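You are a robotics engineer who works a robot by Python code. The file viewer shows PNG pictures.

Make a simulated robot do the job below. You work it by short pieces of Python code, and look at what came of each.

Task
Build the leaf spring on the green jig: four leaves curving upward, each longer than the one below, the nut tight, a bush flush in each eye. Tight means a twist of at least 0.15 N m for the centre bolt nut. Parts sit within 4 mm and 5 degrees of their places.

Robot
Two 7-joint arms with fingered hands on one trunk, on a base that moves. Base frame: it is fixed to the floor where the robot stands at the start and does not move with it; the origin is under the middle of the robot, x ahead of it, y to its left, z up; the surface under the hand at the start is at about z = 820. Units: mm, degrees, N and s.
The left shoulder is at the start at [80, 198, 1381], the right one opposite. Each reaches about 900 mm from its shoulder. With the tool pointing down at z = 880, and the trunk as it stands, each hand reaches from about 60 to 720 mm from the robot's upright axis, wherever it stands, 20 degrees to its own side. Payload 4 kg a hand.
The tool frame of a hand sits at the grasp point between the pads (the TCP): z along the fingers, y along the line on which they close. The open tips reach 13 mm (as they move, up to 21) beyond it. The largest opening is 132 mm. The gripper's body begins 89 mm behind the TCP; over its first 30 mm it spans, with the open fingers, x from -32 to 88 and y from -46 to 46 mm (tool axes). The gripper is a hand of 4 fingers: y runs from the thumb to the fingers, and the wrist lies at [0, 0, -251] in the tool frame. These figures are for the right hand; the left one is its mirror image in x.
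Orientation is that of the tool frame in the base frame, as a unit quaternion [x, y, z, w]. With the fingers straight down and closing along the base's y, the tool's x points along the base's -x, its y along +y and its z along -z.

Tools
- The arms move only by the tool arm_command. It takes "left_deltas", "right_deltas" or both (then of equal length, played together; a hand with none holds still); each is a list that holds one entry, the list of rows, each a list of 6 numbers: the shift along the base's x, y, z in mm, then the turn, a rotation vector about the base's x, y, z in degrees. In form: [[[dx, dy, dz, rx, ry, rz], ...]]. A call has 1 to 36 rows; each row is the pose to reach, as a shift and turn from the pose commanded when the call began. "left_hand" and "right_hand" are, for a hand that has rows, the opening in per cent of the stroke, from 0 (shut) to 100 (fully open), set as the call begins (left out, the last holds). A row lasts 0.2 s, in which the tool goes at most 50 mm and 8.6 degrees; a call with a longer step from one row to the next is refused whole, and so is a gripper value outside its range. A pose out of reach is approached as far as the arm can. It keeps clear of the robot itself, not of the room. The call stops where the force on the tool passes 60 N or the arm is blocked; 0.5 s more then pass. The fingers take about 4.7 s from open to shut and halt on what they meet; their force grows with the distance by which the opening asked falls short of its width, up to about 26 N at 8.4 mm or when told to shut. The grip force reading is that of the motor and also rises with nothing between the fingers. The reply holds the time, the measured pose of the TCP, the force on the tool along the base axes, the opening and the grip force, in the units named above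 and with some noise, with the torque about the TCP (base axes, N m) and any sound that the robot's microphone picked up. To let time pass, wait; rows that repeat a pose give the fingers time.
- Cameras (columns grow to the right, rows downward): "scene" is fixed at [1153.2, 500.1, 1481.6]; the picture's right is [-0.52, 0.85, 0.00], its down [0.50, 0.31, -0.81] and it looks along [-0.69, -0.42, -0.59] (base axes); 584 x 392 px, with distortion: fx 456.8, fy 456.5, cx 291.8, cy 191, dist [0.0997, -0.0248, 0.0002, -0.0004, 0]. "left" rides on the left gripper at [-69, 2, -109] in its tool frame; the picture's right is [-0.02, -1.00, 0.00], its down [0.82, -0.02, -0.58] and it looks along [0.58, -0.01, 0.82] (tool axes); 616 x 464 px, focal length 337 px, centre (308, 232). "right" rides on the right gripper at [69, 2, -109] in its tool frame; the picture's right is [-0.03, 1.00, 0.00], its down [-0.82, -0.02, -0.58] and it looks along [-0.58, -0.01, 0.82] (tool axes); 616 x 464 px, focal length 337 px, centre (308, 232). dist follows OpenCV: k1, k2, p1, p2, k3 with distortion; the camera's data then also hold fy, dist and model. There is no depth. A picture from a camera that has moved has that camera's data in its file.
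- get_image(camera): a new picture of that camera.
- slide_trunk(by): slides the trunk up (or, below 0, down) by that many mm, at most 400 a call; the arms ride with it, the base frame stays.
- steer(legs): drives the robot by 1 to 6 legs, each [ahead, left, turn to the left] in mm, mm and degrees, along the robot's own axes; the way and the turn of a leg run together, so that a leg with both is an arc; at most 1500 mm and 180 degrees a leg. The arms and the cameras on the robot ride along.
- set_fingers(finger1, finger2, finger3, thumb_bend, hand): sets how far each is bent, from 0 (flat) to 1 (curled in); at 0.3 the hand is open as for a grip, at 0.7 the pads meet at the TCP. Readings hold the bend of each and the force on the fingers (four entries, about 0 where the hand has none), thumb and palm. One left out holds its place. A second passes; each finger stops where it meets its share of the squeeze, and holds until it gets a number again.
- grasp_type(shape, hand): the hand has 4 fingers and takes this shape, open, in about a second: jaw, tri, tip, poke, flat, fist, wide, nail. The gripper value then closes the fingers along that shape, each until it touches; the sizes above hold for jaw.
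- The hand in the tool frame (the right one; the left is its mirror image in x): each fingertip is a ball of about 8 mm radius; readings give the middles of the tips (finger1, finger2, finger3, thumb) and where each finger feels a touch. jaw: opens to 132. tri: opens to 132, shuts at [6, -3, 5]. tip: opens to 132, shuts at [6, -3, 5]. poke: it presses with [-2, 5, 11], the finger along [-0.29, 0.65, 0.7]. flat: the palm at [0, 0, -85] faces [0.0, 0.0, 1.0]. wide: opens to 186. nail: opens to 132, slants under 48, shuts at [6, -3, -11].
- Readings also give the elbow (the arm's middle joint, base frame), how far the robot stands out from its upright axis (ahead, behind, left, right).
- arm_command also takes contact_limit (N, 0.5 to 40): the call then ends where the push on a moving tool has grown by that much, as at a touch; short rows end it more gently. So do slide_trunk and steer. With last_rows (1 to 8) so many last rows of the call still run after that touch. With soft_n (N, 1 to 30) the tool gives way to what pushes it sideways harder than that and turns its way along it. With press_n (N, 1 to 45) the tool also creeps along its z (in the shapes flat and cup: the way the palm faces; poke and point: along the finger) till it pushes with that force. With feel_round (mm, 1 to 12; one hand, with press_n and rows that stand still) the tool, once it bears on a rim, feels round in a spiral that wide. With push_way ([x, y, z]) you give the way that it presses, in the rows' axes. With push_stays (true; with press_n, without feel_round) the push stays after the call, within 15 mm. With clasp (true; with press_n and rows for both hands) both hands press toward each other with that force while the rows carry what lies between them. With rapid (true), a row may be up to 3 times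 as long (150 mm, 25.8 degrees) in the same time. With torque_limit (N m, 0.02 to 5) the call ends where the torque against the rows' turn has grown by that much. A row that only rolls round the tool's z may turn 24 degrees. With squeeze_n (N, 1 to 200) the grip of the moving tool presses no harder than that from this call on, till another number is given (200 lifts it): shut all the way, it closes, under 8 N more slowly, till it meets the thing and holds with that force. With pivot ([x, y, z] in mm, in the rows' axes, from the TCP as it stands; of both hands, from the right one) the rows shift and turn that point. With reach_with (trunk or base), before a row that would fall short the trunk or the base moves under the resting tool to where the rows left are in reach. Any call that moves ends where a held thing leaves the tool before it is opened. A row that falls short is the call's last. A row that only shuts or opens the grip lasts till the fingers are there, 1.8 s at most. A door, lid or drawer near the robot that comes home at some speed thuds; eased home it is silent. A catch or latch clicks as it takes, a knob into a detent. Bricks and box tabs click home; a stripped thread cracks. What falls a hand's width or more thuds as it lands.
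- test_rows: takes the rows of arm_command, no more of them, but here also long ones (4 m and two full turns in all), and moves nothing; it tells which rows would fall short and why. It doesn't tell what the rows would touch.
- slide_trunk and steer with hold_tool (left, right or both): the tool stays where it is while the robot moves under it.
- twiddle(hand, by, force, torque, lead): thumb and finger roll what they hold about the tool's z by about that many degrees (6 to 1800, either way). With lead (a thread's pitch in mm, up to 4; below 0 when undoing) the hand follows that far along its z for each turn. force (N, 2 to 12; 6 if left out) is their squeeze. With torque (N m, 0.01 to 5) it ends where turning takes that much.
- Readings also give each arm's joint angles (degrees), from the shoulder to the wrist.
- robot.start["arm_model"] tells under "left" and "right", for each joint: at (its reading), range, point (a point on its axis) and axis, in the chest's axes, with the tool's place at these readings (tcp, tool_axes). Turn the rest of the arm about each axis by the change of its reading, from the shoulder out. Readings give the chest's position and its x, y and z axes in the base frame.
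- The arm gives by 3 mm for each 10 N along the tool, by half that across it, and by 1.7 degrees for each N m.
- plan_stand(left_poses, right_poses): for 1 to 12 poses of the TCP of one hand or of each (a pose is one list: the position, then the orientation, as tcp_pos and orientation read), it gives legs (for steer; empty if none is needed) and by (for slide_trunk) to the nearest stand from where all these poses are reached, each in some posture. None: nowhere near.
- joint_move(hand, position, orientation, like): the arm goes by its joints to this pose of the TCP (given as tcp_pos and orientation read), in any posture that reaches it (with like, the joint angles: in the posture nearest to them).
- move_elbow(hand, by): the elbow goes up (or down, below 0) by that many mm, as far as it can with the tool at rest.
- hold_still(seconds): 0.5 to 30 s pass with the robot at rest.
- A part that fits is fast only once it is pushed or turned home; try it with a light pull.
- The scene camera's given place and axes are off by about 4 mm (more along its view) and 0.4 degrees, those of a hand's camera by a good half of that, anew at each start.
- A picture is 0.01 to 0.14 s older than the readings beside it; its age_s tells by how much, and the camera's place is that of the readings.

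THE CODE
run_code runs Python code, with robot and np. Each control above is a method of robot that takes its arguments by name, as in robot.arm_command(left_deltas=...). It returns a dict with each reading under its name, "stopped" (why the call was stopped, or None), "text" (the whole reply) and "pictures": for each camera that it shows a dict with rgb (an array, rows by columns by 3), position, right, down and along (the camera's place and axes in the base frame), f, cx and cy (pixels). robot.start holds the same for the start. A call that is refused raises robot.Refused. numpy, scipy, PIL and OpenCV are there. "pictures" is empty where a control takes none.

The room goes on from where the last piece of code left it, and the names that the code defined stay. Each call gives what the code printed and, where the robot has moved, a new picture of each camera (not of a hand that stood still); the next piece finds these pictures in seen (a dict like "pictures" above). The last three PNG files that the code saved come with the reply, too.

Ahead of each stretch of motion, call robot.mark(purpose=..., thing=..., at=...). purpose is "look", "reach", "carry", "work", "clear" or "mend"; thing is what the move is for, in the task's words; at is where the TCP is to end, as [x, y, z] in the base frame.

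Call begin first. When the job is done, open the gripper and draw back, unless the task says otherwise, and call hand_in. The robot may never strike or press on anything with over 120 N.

Request:
begin()

```text
The code runs in /workdir/runs/start0.
time: 0.0
left_tcp_pos: [393.7, 299.5, 985.3]
left_orientation: [0.0, 1.0, 0.002, 0.0]
left_ft_force: [0.3, 0.1, -0.7]
left_wrist_torque: [-0.01, -0.03, 0.02]
left_width: 132.0
left_finger_force: 0.0
left_shape: jaw
left_bend: [0.3, 0.3, 0.3, 0.3]
left_finger forces: [0.0, 0.0, 0.0, 0.1, 0.1, 0.0]
left_fingertips: [[-17.9, 73.3, 5.6], [18.3, 74.1, 4.8], [18.2, -73.9, 4.4], [-17.9, -74.1, 5.4]]
left_joint angles: [18.0, -37.9, 79.3, 72.8, 63.0, -151.5, 135.0]
left_elbow: [112.1, 208.6, 1145.5]
right_tcp_pos: [384.8, -59.2, 986.8]
right_orientation: [0.001, 1.0, 0.0, 0.0]
right_ft_force: [0.3, 0.1, 0.0]
right_wrist_torque: [0.0, 0.02, -0.04]
right_width: 132.0
right_finger_force: 0.1
right_shape: jaw
right_bend: [0.3, 0.3, 0.3, 0.3]
right_finger forces: [0.0, 0.0, 0.0, 0.0, 0.1, 0.1]
right_fingertips: [[17.7, 73.9, 5.1], [-17.3, 73.9, 4.6], [-17.5, -73.4, 4.7], [18.3, -73.8, 5.7]]
right_joint angles: [-24.5, -30.7, 69.0, 79.8, 105.8, 163.9, 40.3]
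right_elbow: [120.6, -179.6, 1129.0]
trunk travel left (down, up): [-790.0, 50.0]
robot x, y, heading: [0.7, 0.2, -0.1]
stands out: [488.0, 275.0, 383.0, 307.0]
chest position: [1.5, 0.4, 1381.7]
chest axes: [[1.0, 0.0, -0.0012], [0.0, 1.0, -0.0004], [0.0012, 0.0004, 1.0]]
at 0 s; pictures: scene, right, left
```

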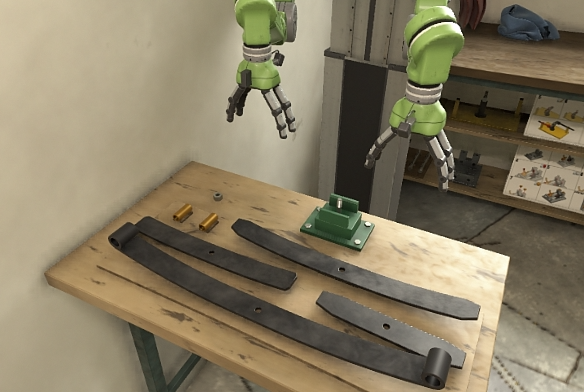

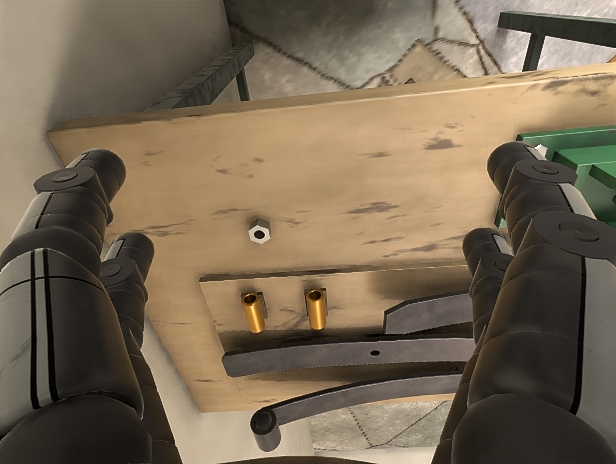

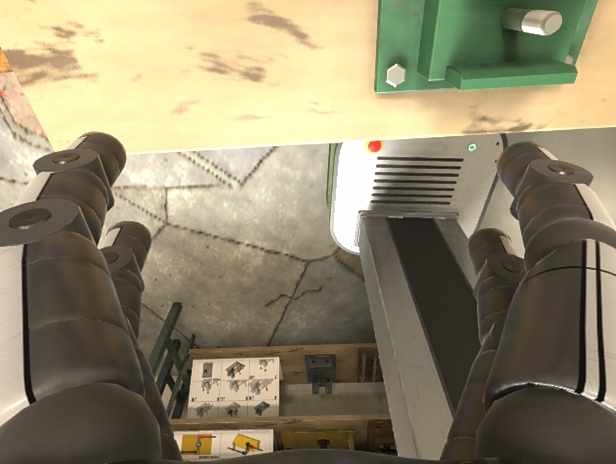

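```python
from PIL import Image
import cv2, json
S=robot.start
print(S.keys())
for k,p in S['pictures'].items():
    print(k,{a:(b if a!='rgb' else b.shape) for a,b in p.items()})
print(S['arm_model'])
def up(p,name,box=None,s=3):
    im=Image.fromarray(p['rgb'] if isinstance(p,dict) else p)
    if box: im=im.crop(box)
    im=im.resize((int(im.width*s),int(im.height*s)),Image.BICUBIC); im.save(name)
P=S['pictures']
up(P['scene'],'a.png',(30,150,530,392),3.5)
up(P['right'],'b.png',None,2.5)
up(P['left'],'c.png',None,2.5)
print([m for m in dir(robot) if not m.startswith('_')])
```

```text
dict_keys(['stopped', 'text', 'time', 'left_tcp_pos', 'left_orientation', 'left_ft_force', 'left_wrist_torque', 'left_width', 'left_finger_force', 'left_shape', 'left_bend', 'left_finger forces', 'left_fingertips', 'left_joint angles', 'left_elbow', 'right_tcp_pos', 'right_orientation', 'right_ft_force', 'right_wrist_torque', 'right_width', 'right_finger_force', 'right_shape', 'right_bend', 'right_finger forces', 'right_fingertips', 'right_joint angles', 'right_elbow', 'trunk travel left (down, up)', 'robot x, y, heading', 'stands out', 'chest position', 'chest axes', 'pictures', 'arm_model'])
scene {'position': array([1153.2,  500.1, 1481.6]), 'right': array([-0.5226,  0.8526,  0.    ]), 'down': array([ 0.5038,  0.3088, -0.8067]), 'along': array([-0.6878, -0.4216, -0.591 ]), 'f': 456.8, 'cx': 291.8, 'cy': 191.0, 'fy': 456.5, 'dist': array([ 0.0997, -0.0248,  0.0002, -0.0004,  0.    ]), 'model': 'radial', 'age_s': 0.042, 'rgb': (392, 584, 3)}
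right {'position': array([ 316.1,  -58. , 1096.1]), 'right': array([ 2.510e-02,  9.997e-01, -7.000e-04]), 'down': array([ 0.8169, -0.0202,  0.5764]), 'along': array([ 0.5762, -0.015 , -0.8172]), 'f': 337.2, 'cx': 308.0, 'cy': 232.0, 'age_s': 0.05, 'rgb': (464, 616, 3)}
left {'position': array([ 462.5,  300.9, 1097.5]), 'right': array([ 2.450e-02, -9.997e-01, -7.000e-04]), 'down': array([-0.8165, -0.0204,  0.577 ]), 'along': array([-0.5768, -0.0136, -0.8167]), 'f': 337.2, 'cx': 308.0, 'cy': 232.0, 'age_s': 0.051, 'rgb': (464, 616, 3)}
{'left': {'at': [18.02, -37.88, 79.34, 72.79, 62.98, -151.46, 134.97], 'range': [[-107.0, 107.0], [-66.0, 124.0], [-26.0, 95.0], [2.0, 147.0], [-164.0, 164.0], [-164.0, 164.0], [-172.0, 172.0]], 'point': [[78.2, 196.9, 100.4], [78.3, 196.9, 0.3], [-19.6, 165.1, -132.4], [112.0, 207.9, -234.2], [210.7, 240.0, -226.8], [390.4, 298.5, -141.3], [390.7, 298.6, -211.3]], 'axis': [[-0.0012, -0.0004, 1.0], [0.3094, -0.9509, 0.0], [0.3094, -0.9509, 0.0], [0.3094, -0.9509, 0.0], [-0.8665, -0.2819, -0.412], [-0.6139, -0.6134, 0.4968], [-0.0033, -0.0022, 1.0]], 'slides': [False, False, False, False, False, False, False], 'tcp': [391.3, 299.0, -392.7], 'tool_axes': [[-1.0, 0.0004, -0.0033], [0.0004, 1.0, 0.0022], [0.0033, 0.0022, -1.0]]}, 'right': {'at': [-24.47, -30.72, 68.97, 79.83, 105.82, 163.87, 40.29], 'range': [[-107.0, 107.0], [-66.0, 124.0], [-26.0, 95.0], [2.0, 147.0], [-164.0, 164.0], [-164.0, 164.0], [-172.0, 172.0]], 'point': [[78.2, -198.2, 100.2], [78.3, -198.1, 0.1], [0.4, -233.6, -144.3], [120.9, -178.8, -253.7], [214.7, -136.1, -239.4], [381.2, -60.3, -141.5], [381.4, -60.2, -211.5]], 'axis': [[0.0012, 0.0004, -1.0], [0.4142, -0.9102, 0.0001], [0.4142, -0.9102, 0.0001], [0.4142, -0.9102, 0.0001], [0.8025, 0.3652, 0.4719], [0.6615, 0.5603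, -0.4985], [0.0018, 0.0008, -1.0]], 'slides': [False, False, False, False, False, False, False], 'tcp': [381.7, -60.1, -392.9], 'tool_axes': [[-1.0, 0.0001, -0.0018], [0.0001, 1.0, 0.0008], [0.0018, 0.0008, -1.0]]}}
['Refused', 'start']
at 0 s; pictures: a.png, b.png, c.png
```

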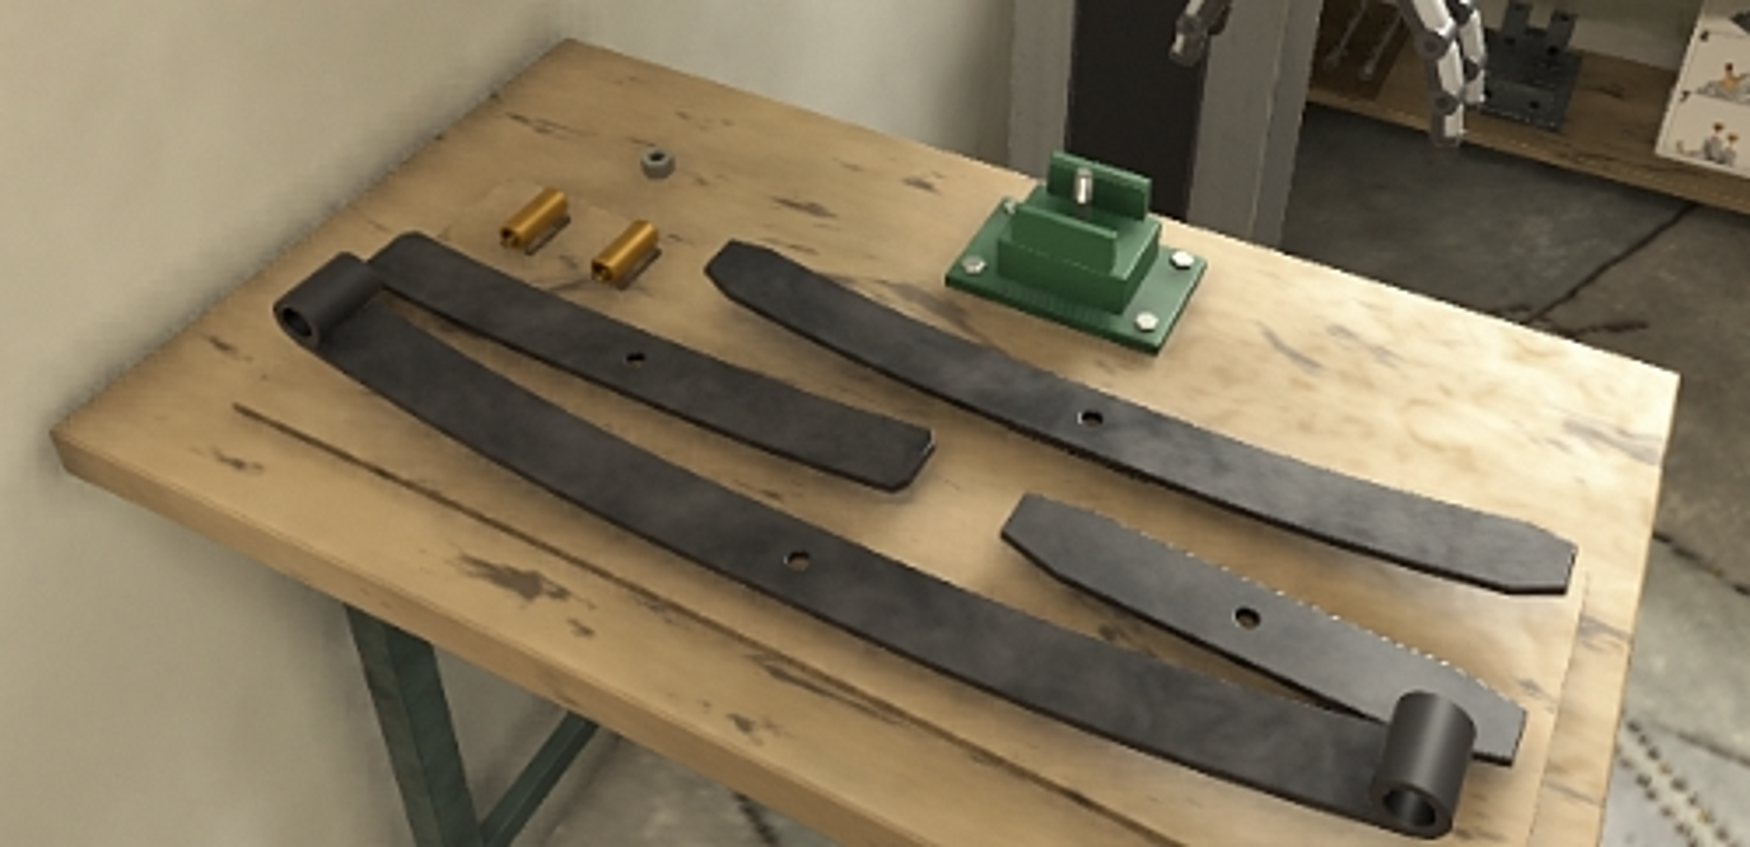

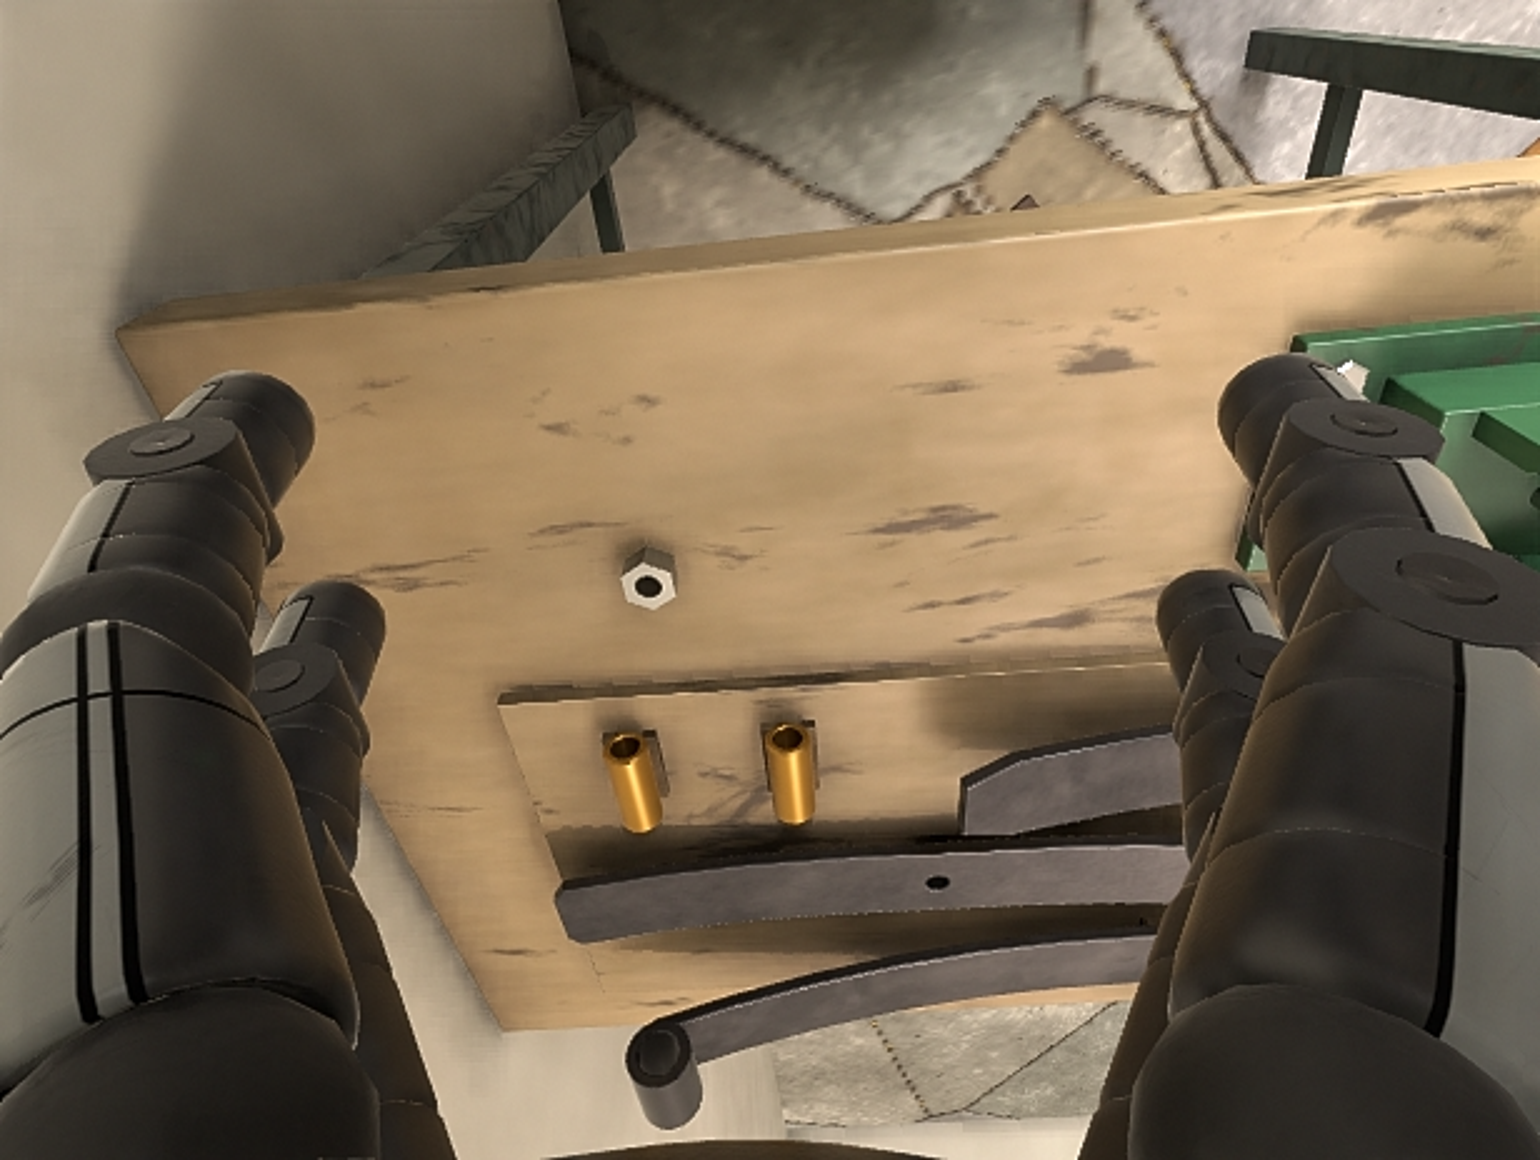

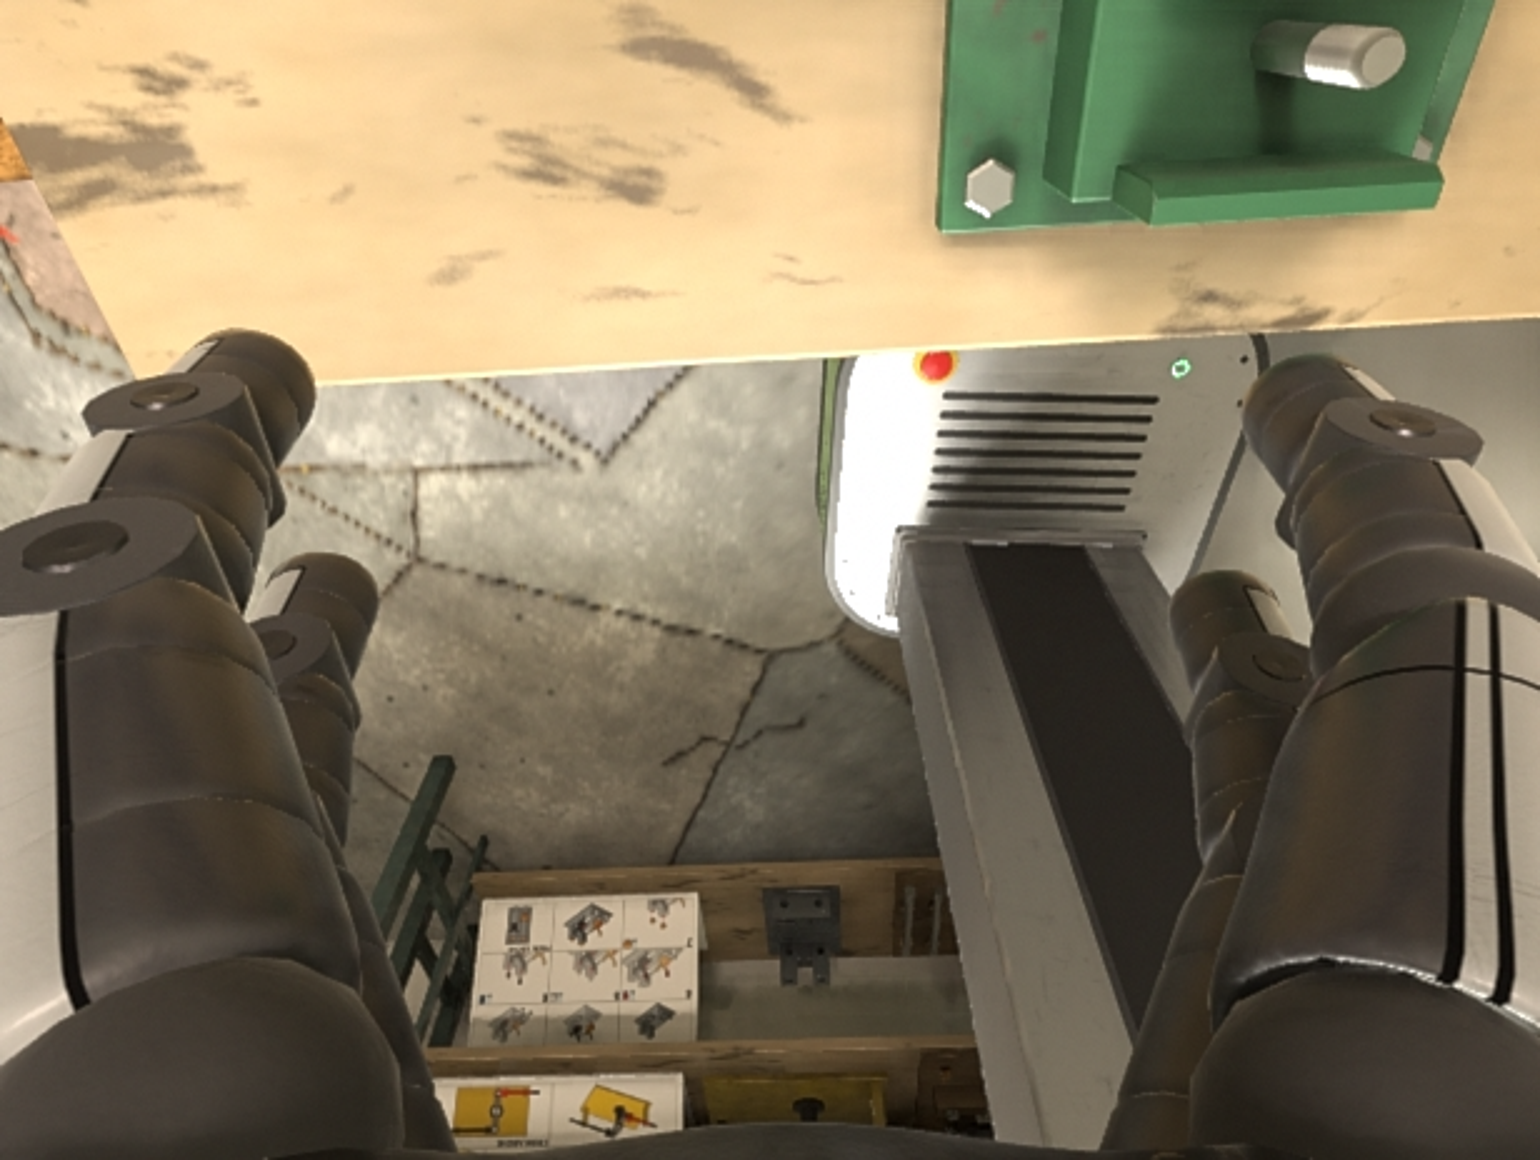

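```python
from scipy.spatial.transform import Rotation as Rot
from scipy.optimize import least_squares
np.set_printoptions(precision=2,suppress=True,linewidth=150)
def ray(p,u,v):
    if 'dist' in p:
        K=np.array([[p['f'],0,p['cx']],[0,p.get('fy',p['f']),p['cy']],[0,0,1]])
        x,y=cv2.undistortPoints(np.array([[[u,v]]],float),K,np.array(p['dist']))[0,0]
    else:
        x=(u-p['cx'])/p['f'];y=(v-p['cy'])/p['f']
    d=np.array(p['along'])+x*np.array(p['right'])+y*np.array(p['down'])
    return np.array(p['position'],float),d/np.linalg.norm(d)
def onz(p,u,v,z):
    o,d=ray(p,u,v);return o+d*(z-o[2])/d[2]
def proj(p,X):
    X=np.atleast_2d(np.array(X,float))-p['position']
    z=X@p['along'];x=X@p['right']/z;y=X@p['down']/z
    if 'dist' in p:
        k1,k2,p1,p2,k3=p['dist'];r2=x*x+y*y;c=1+k1*r2+k2*r2**2+k3*r2**3
        x,y=x*c+2*p1*x*y+p2*(r2+2*x*x),y*c+p1*(r2+2*y*y)+2*p2*x*y
    return np.stack([p['cx']+p['f']*x,p['cy']+p.get('fy',p['f'])*y],1)
def tri(*obs):
    A=np.zeros((3,3));b=np.zeros(3);R=[ray(*o) for o in obs]
    for o,d in R:
        M=np.eye(3)-np.outer(d,d);A+=M;b+=M@o
    X=np.linalg.solve(A,b)
    return X,[round(float(np.linalg.norm(np.cross(X-o,d))),2) for o,d in R]
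def avg(cam,n=6):
    ims=[]
    for i in range(n):
        r=robot.get_image(camera=cam);p=r['pictures'][cam] if 'pictures' in r else r
        ims.append(p)
    q=dict(ims[-1]);q['rgb']=np.mean([i['rgb'].astype(float) for i in ims],0).round().astype(np.uint8)
    for k in ('position','right','down','along'): q[k]=np.mean([i[k] for i in ims],0)
    return q
from PIL import ImageDraw
def crop(p,name,box,s=8,gam=1.0,pts=None,lines=None,grid=10):
    a=p['rgb'].astype(float)/255
    a=(a**gam*255).astype(np.uint8)
    im=Image.fromarray(a).crop(box);im=im.resize((int(im.width*s),int(im.height*s)),Image.BICUBIC)
    d=ImageDraw.Draw(im)
    T=lambda u,v:((u+.5-box[0])*s,(v+.5-box[1])*s)
    if grid:
        for u in range((box[0]//grid+1)*grid,box[2],grid):
            x=T(u,0)[0];d.line([(x,0),(x,8)],fill='cyan');d.text((x+2,8),str(u),fill='cyan')
            for v in range((box[1]//grid+1)*grid,box[3],grid):
                y=T(0,v)[1];d.point((x,y),fill='cyan');d.point((x+1,y),fill='cyan')
        for v in range((box[1]//grid+1)*grid,box[3],grid):
            y=T(0,v)[1];d.line([(0,y),(8,y)],fill='cyan');d.text((10,y-5),str(v),fill='cyan')
    if pts is not None:
        for u,v in proj(p,pts):
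            x,y=T(u,v);d.ellipse([x-2,y-2,x+2,y+2],outline='red')
    if lines is not None:
        for L in lines:
            d.line([T(u,v) for u,v in proj(p,L)],fill='red')
    im.save(name)
sc0=avg('scene',10);r0=avg('right',6);l0=avg('left',6)
crop(sc0,'a.png',(300,270,500,392),8,0.7)
crop(sc0,'b.png',(95,180,310,310),8,0.7)
crop(sc0,'c.png',(220,180,400,300),9,0.7)
print(robot.get_image(camera='scene').keys())
```

```text
dict_keys(['stopped', 'text', 'taken', 'pictures'])
at 0 s; pictures: a.png, b.png, c.png
```

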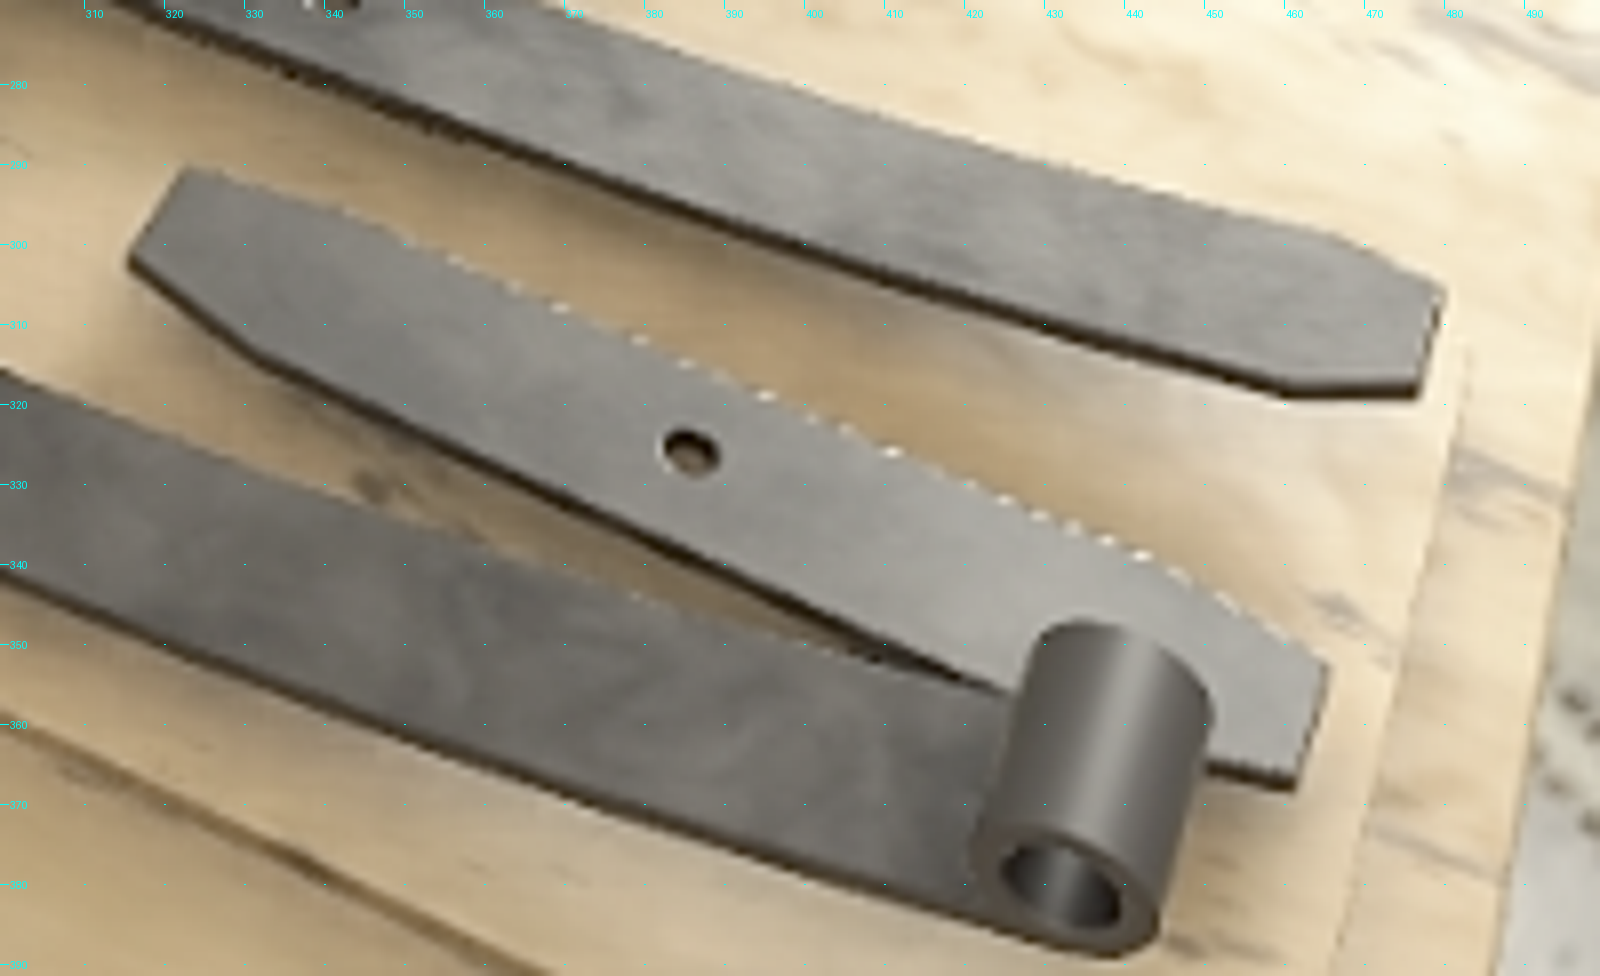

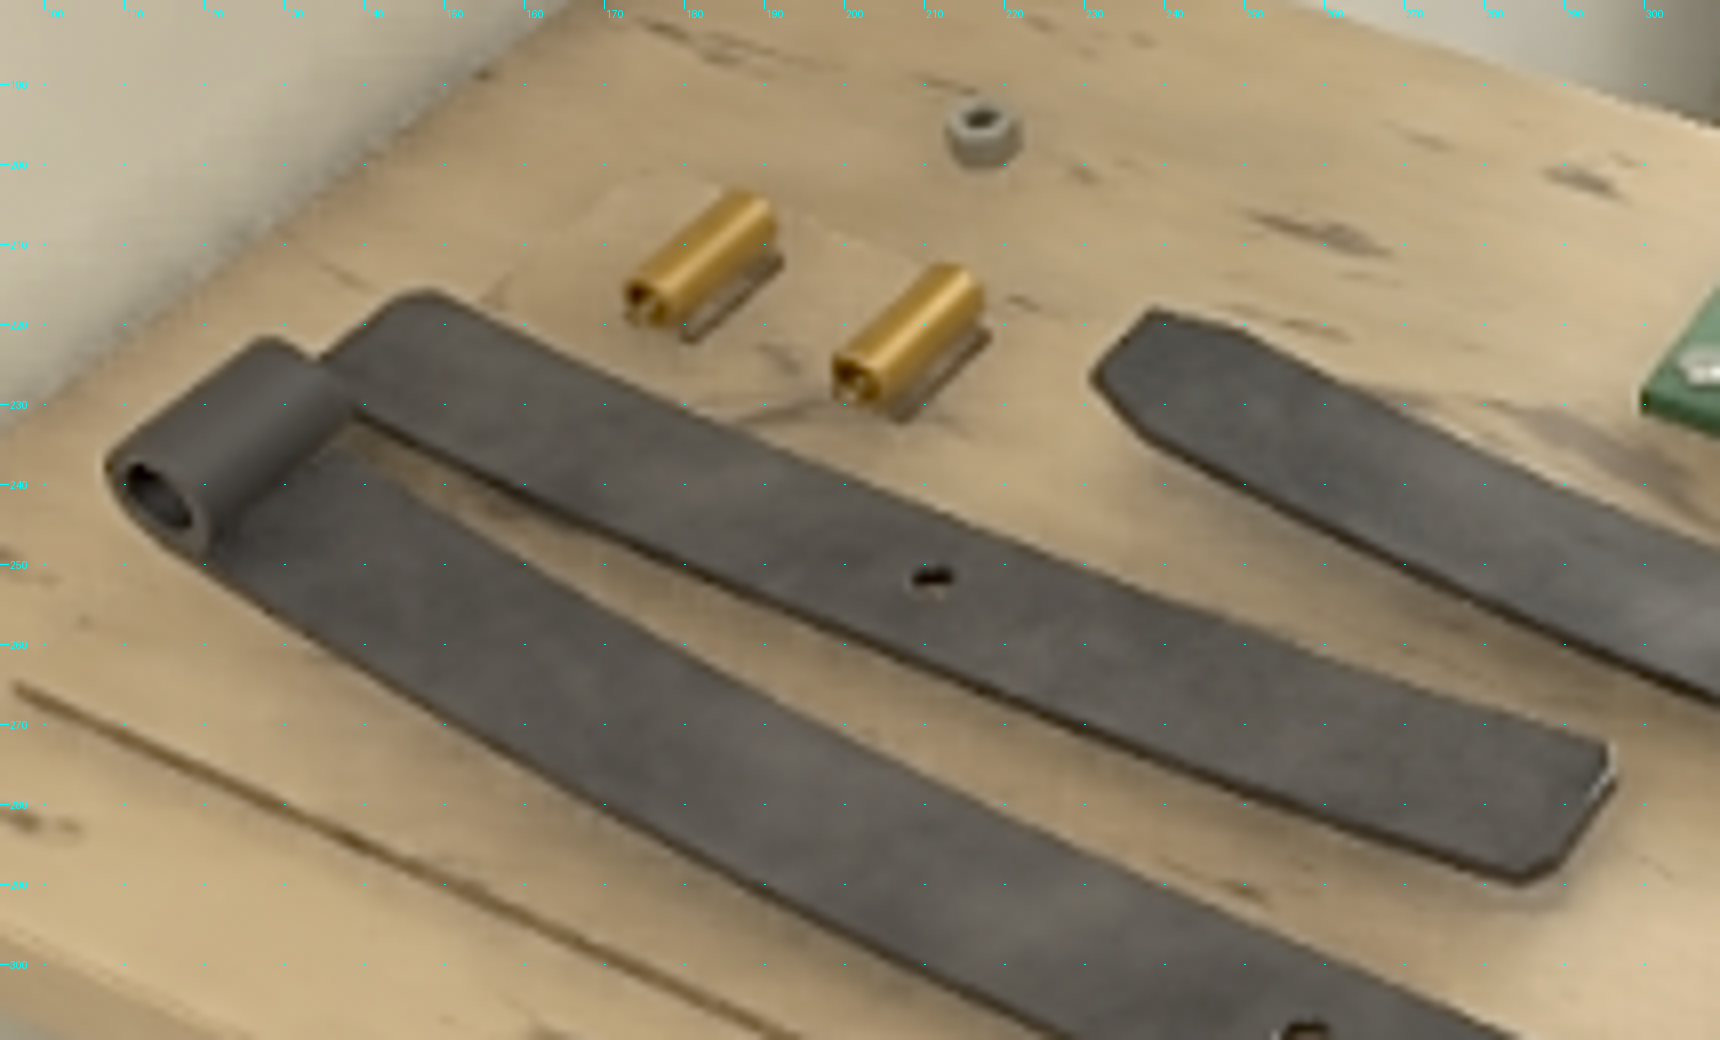

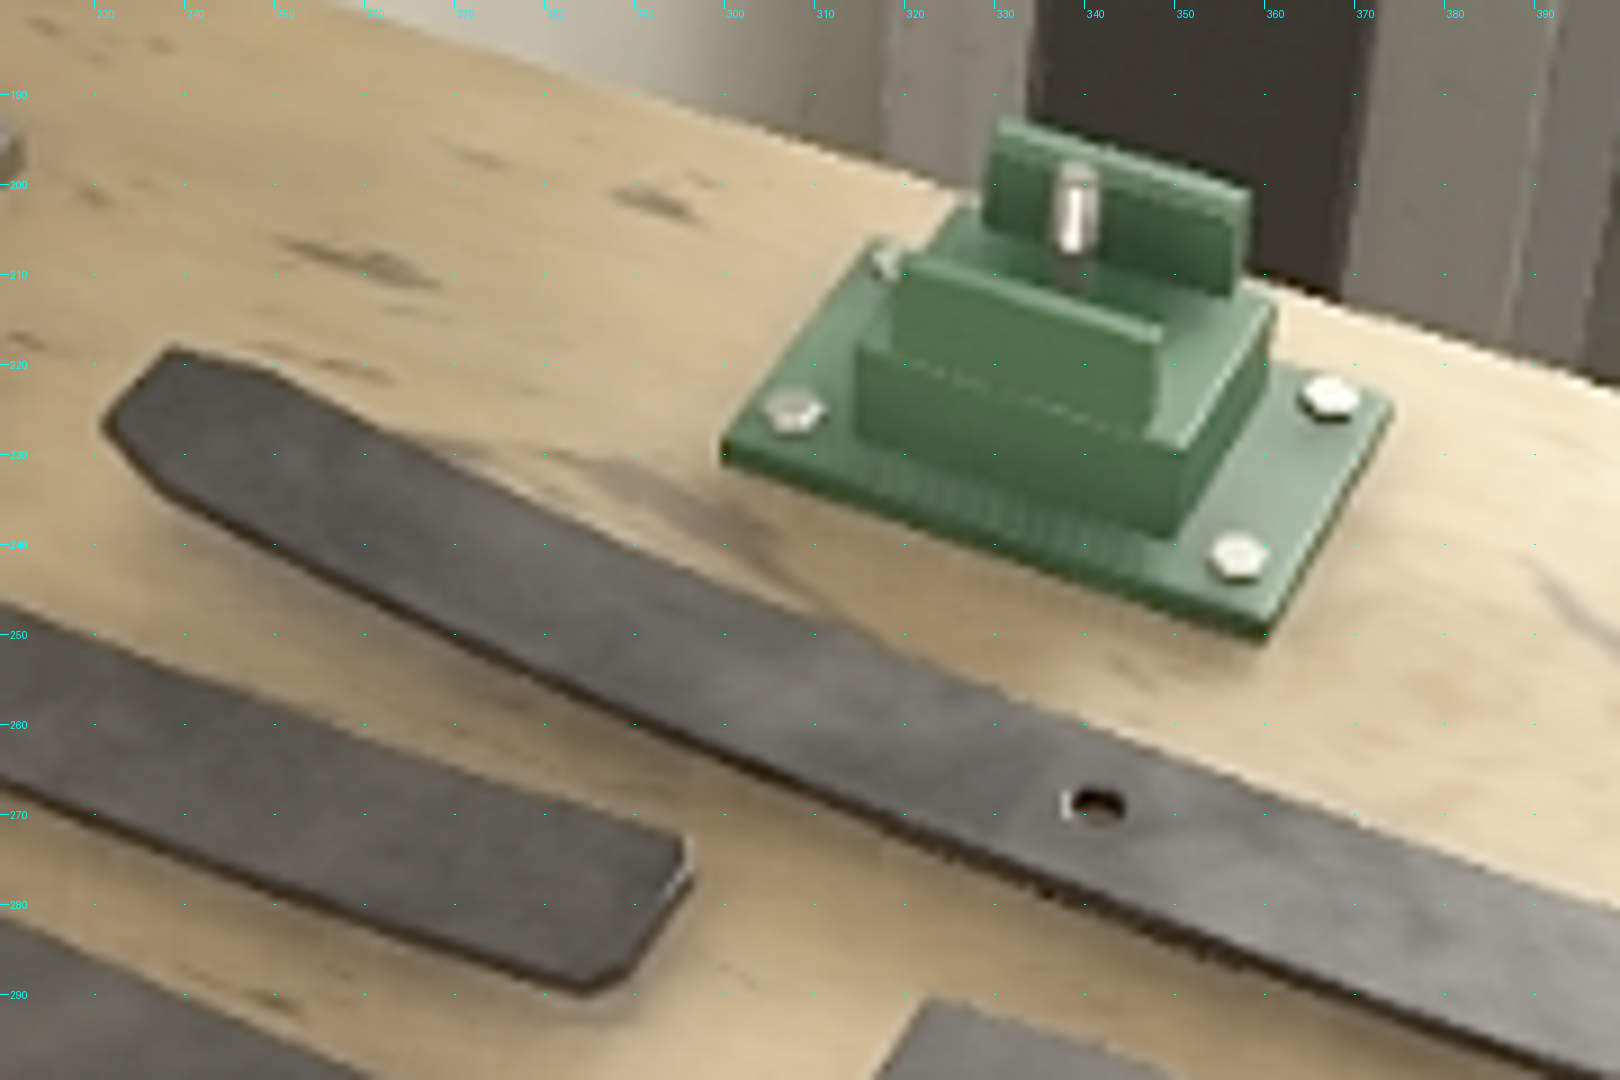

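```python
crop(r0,'a.png',(190,260,350,464),7,0.6)
crop(r0,'b.png',(330,260,490,420),8,0.5)
crop(l0,'c.png',(360,0,616,120),7,0.8)
```

```text
at 0 s; pictures: a.png, b.png, c.png
```

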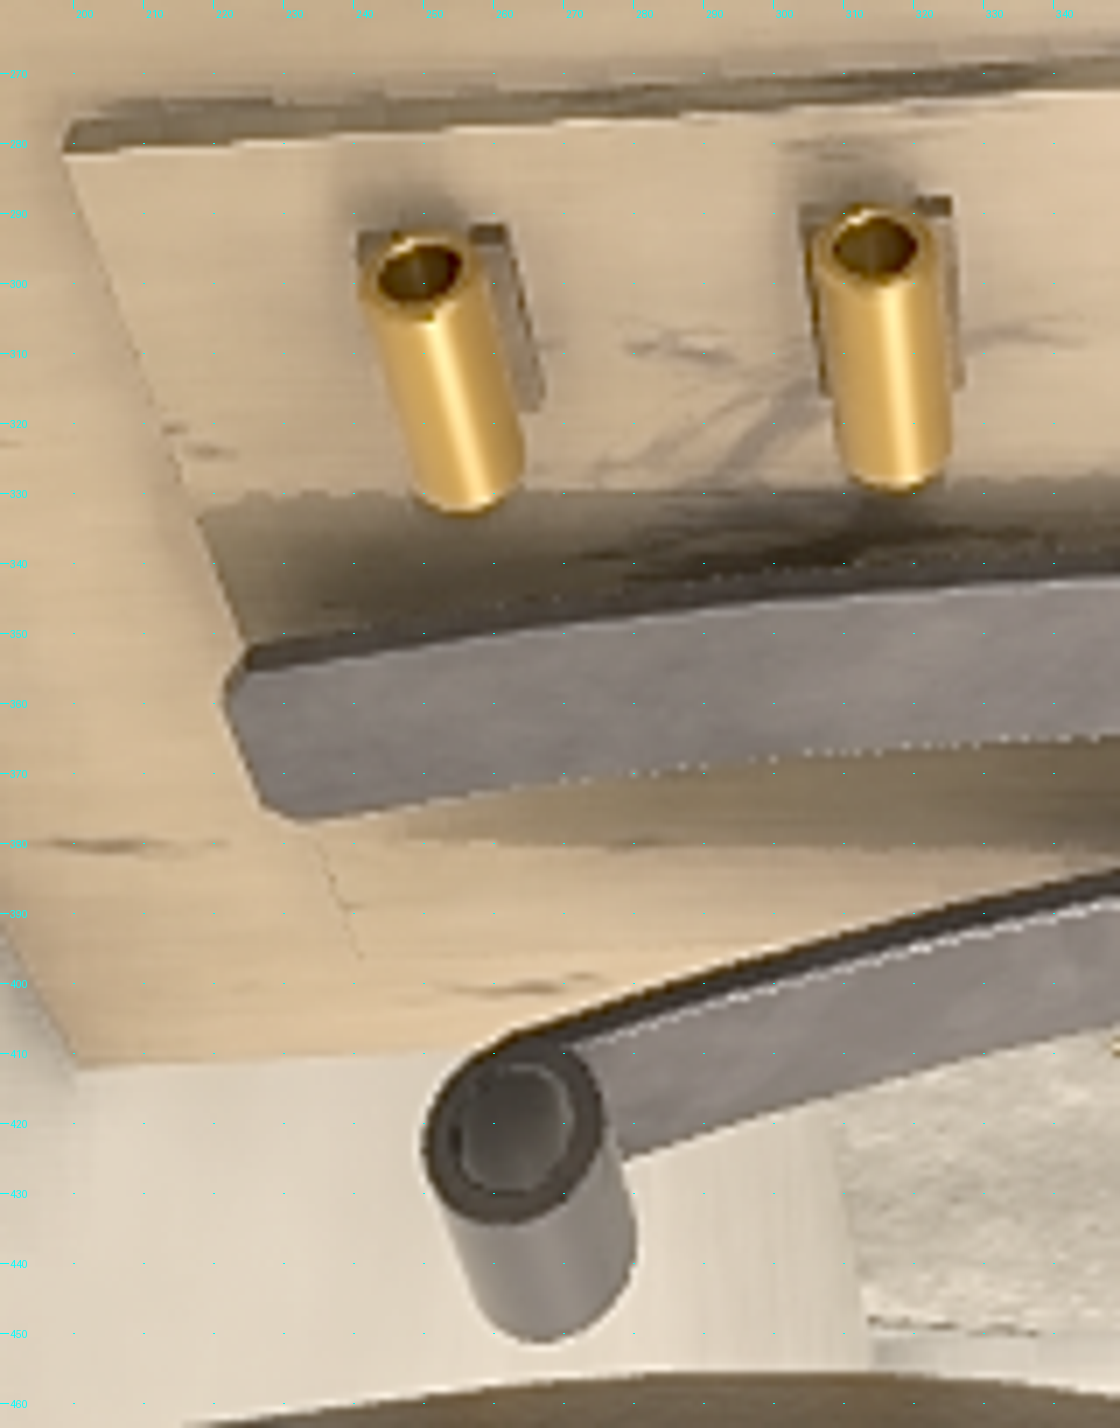

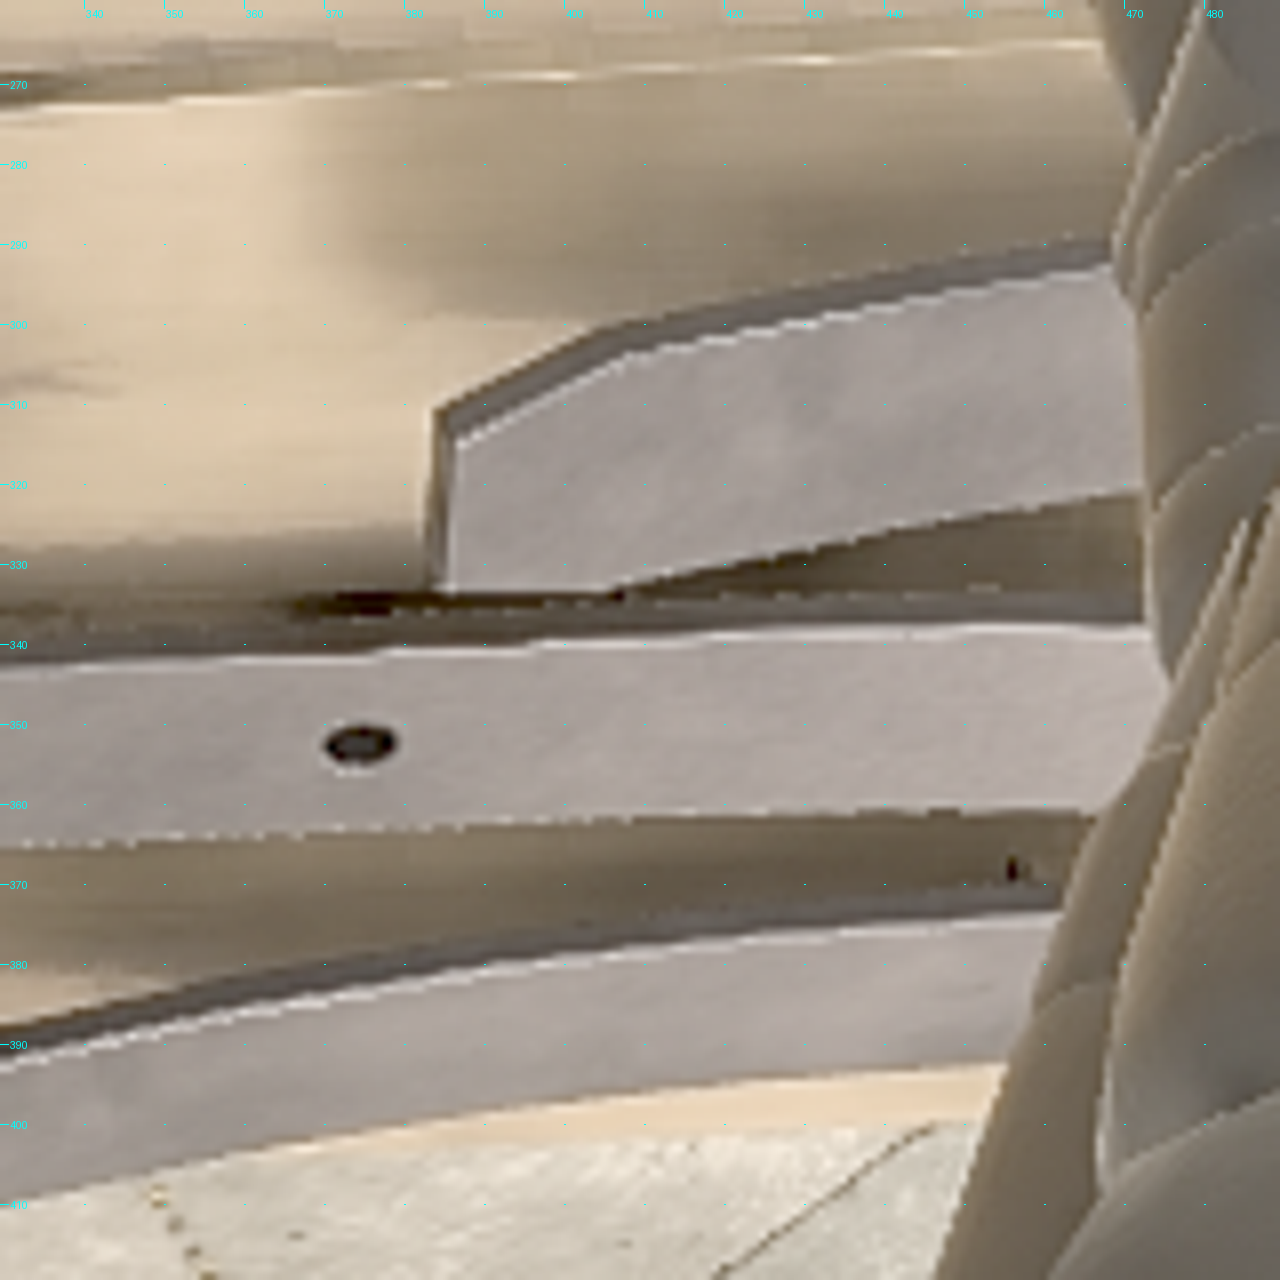

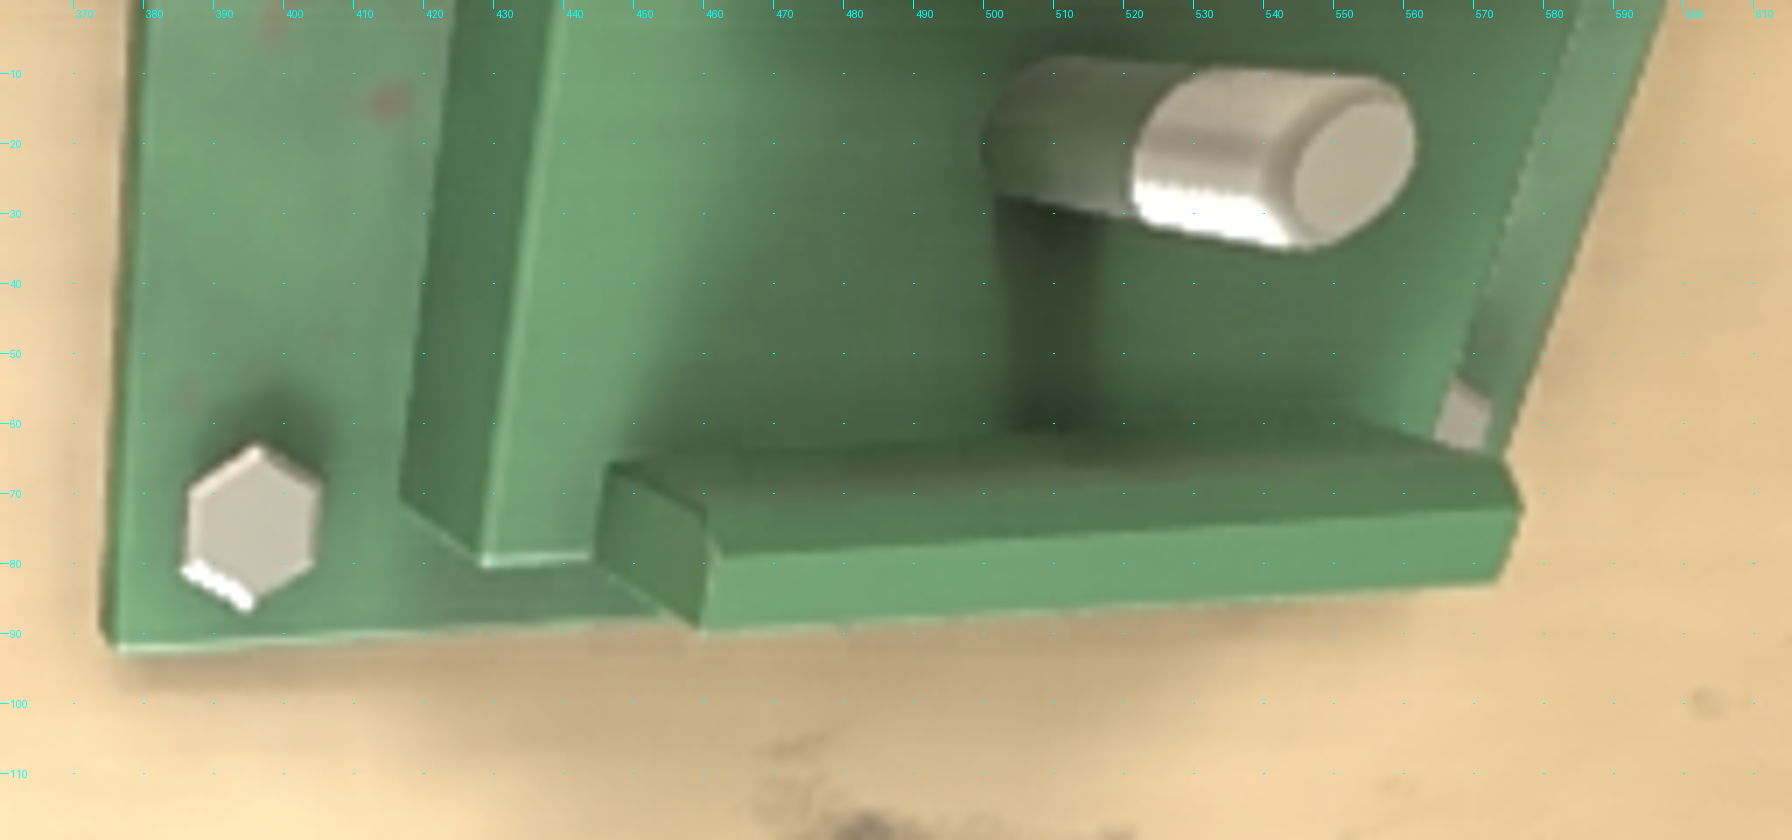

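```python
print('nut top',tri((sc0,217.1,194.3),(r0,259.2,234.2)))
print('hole2',tri((sc0,210.8,251.8),(r0,374.5,352.6)))
print('bolt top',tri((sc0,339.1,198.6),(l0,553,23.3)))
print('jig screw',tri((sc0,367.4,223.3),(l0,395.7,75)))
print('leaf3 corner near',tri((sc0,238.7,218.1),(r0,386.3,315)))
print('leaf3 corner far',tri((sc0,231,225.6),(r0,385.3,333.3)))
print('leaf3 corner near2',tri((sc0,249.5,221),(r0,407.5,304.3)))
print('board corner',tri((sc0,96,264.7),(r0,240,396.8)))
print('table corner',tri((sc0,192.5,161),(r0,46,132)))
print('wall top',tri((sc0,358.4,200.6),(l0,459.5,89.6)), tri((sc0,331.3,192.4),(l0,573.5,82.3)))
print('block corner',tri((sc0,361.3,213.3),(l0,428.5,80.2)))
print('plate corner',tri((sc0,374.3,224),(l0,376.5,92.5)))
for z in (845,850,855):
  for n,(u,v) in dict(h1=(385.8,325.9),h3=(341.2,269.2),h4=(257.5,309.5),h2=(210.8,251.8)).items(): print(n,onz(sc0,u,v,z))
```

```text
nut top (array([ 502.16, -108.45,  832.97]), [1.36, 1.36])
hole2 (array([671.89,  14.74, 846.11]), [1.59, 1.59])
bolt top (array([453.96, 185.33, 906.68]), [2.23, 2.23])
jig screw (array([416.27, 239.3 , 835.23]), [2.17, 2.17])
leaf3 corner near (array([579.52,  15.3 , 867.62]), [1.98, 1.98])
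leaf3 corner far (array([607.48,  16.98, 868.13]), [1.75, 1.75])
leaf3 corner near2 (array([570.53,  36.39, 862.26]), [1.89, 1.89])
board corner (array([ 799.33, -168.95,  827.52]), [2.64, 2.64])
table corner (array([ 403.3 , -275.14,  818.78]), [2.79, 2.79])
wall top (array([419.37, 214.5 , 890.13]), [2.19, 2.19]) (array([425.94, 153.28, 893.22]), [2.47, 2.47])
block corner (array([417.78, 223.11, 857.92]), [2.56, 2.56])
plate corner (array([402.35, 250.04, 827.86]), [2.33, 2.33])
h1 [654.86 378.35 845.  ]
h3 [578.19 258.03 845.  ]
h4 [739.62 176.93 845.  ]
h2 [670.81  15.65 845.  ]
h1 [658.77 379.3  850.  ]
h3 [582.7  259.93 850.  ]
h4 [742.87 179.47 850.  ]
h2 [674.6   19.46 850.  ]
h1 [662.69 380.26 855.  ]
h3 [587.22 261.83 855.  ]
h4 [746.12 182.01 855.  ]
h2 [678.39  23.26 855.  ]
at 0 s; pictures: none, as the robot has not moved
```

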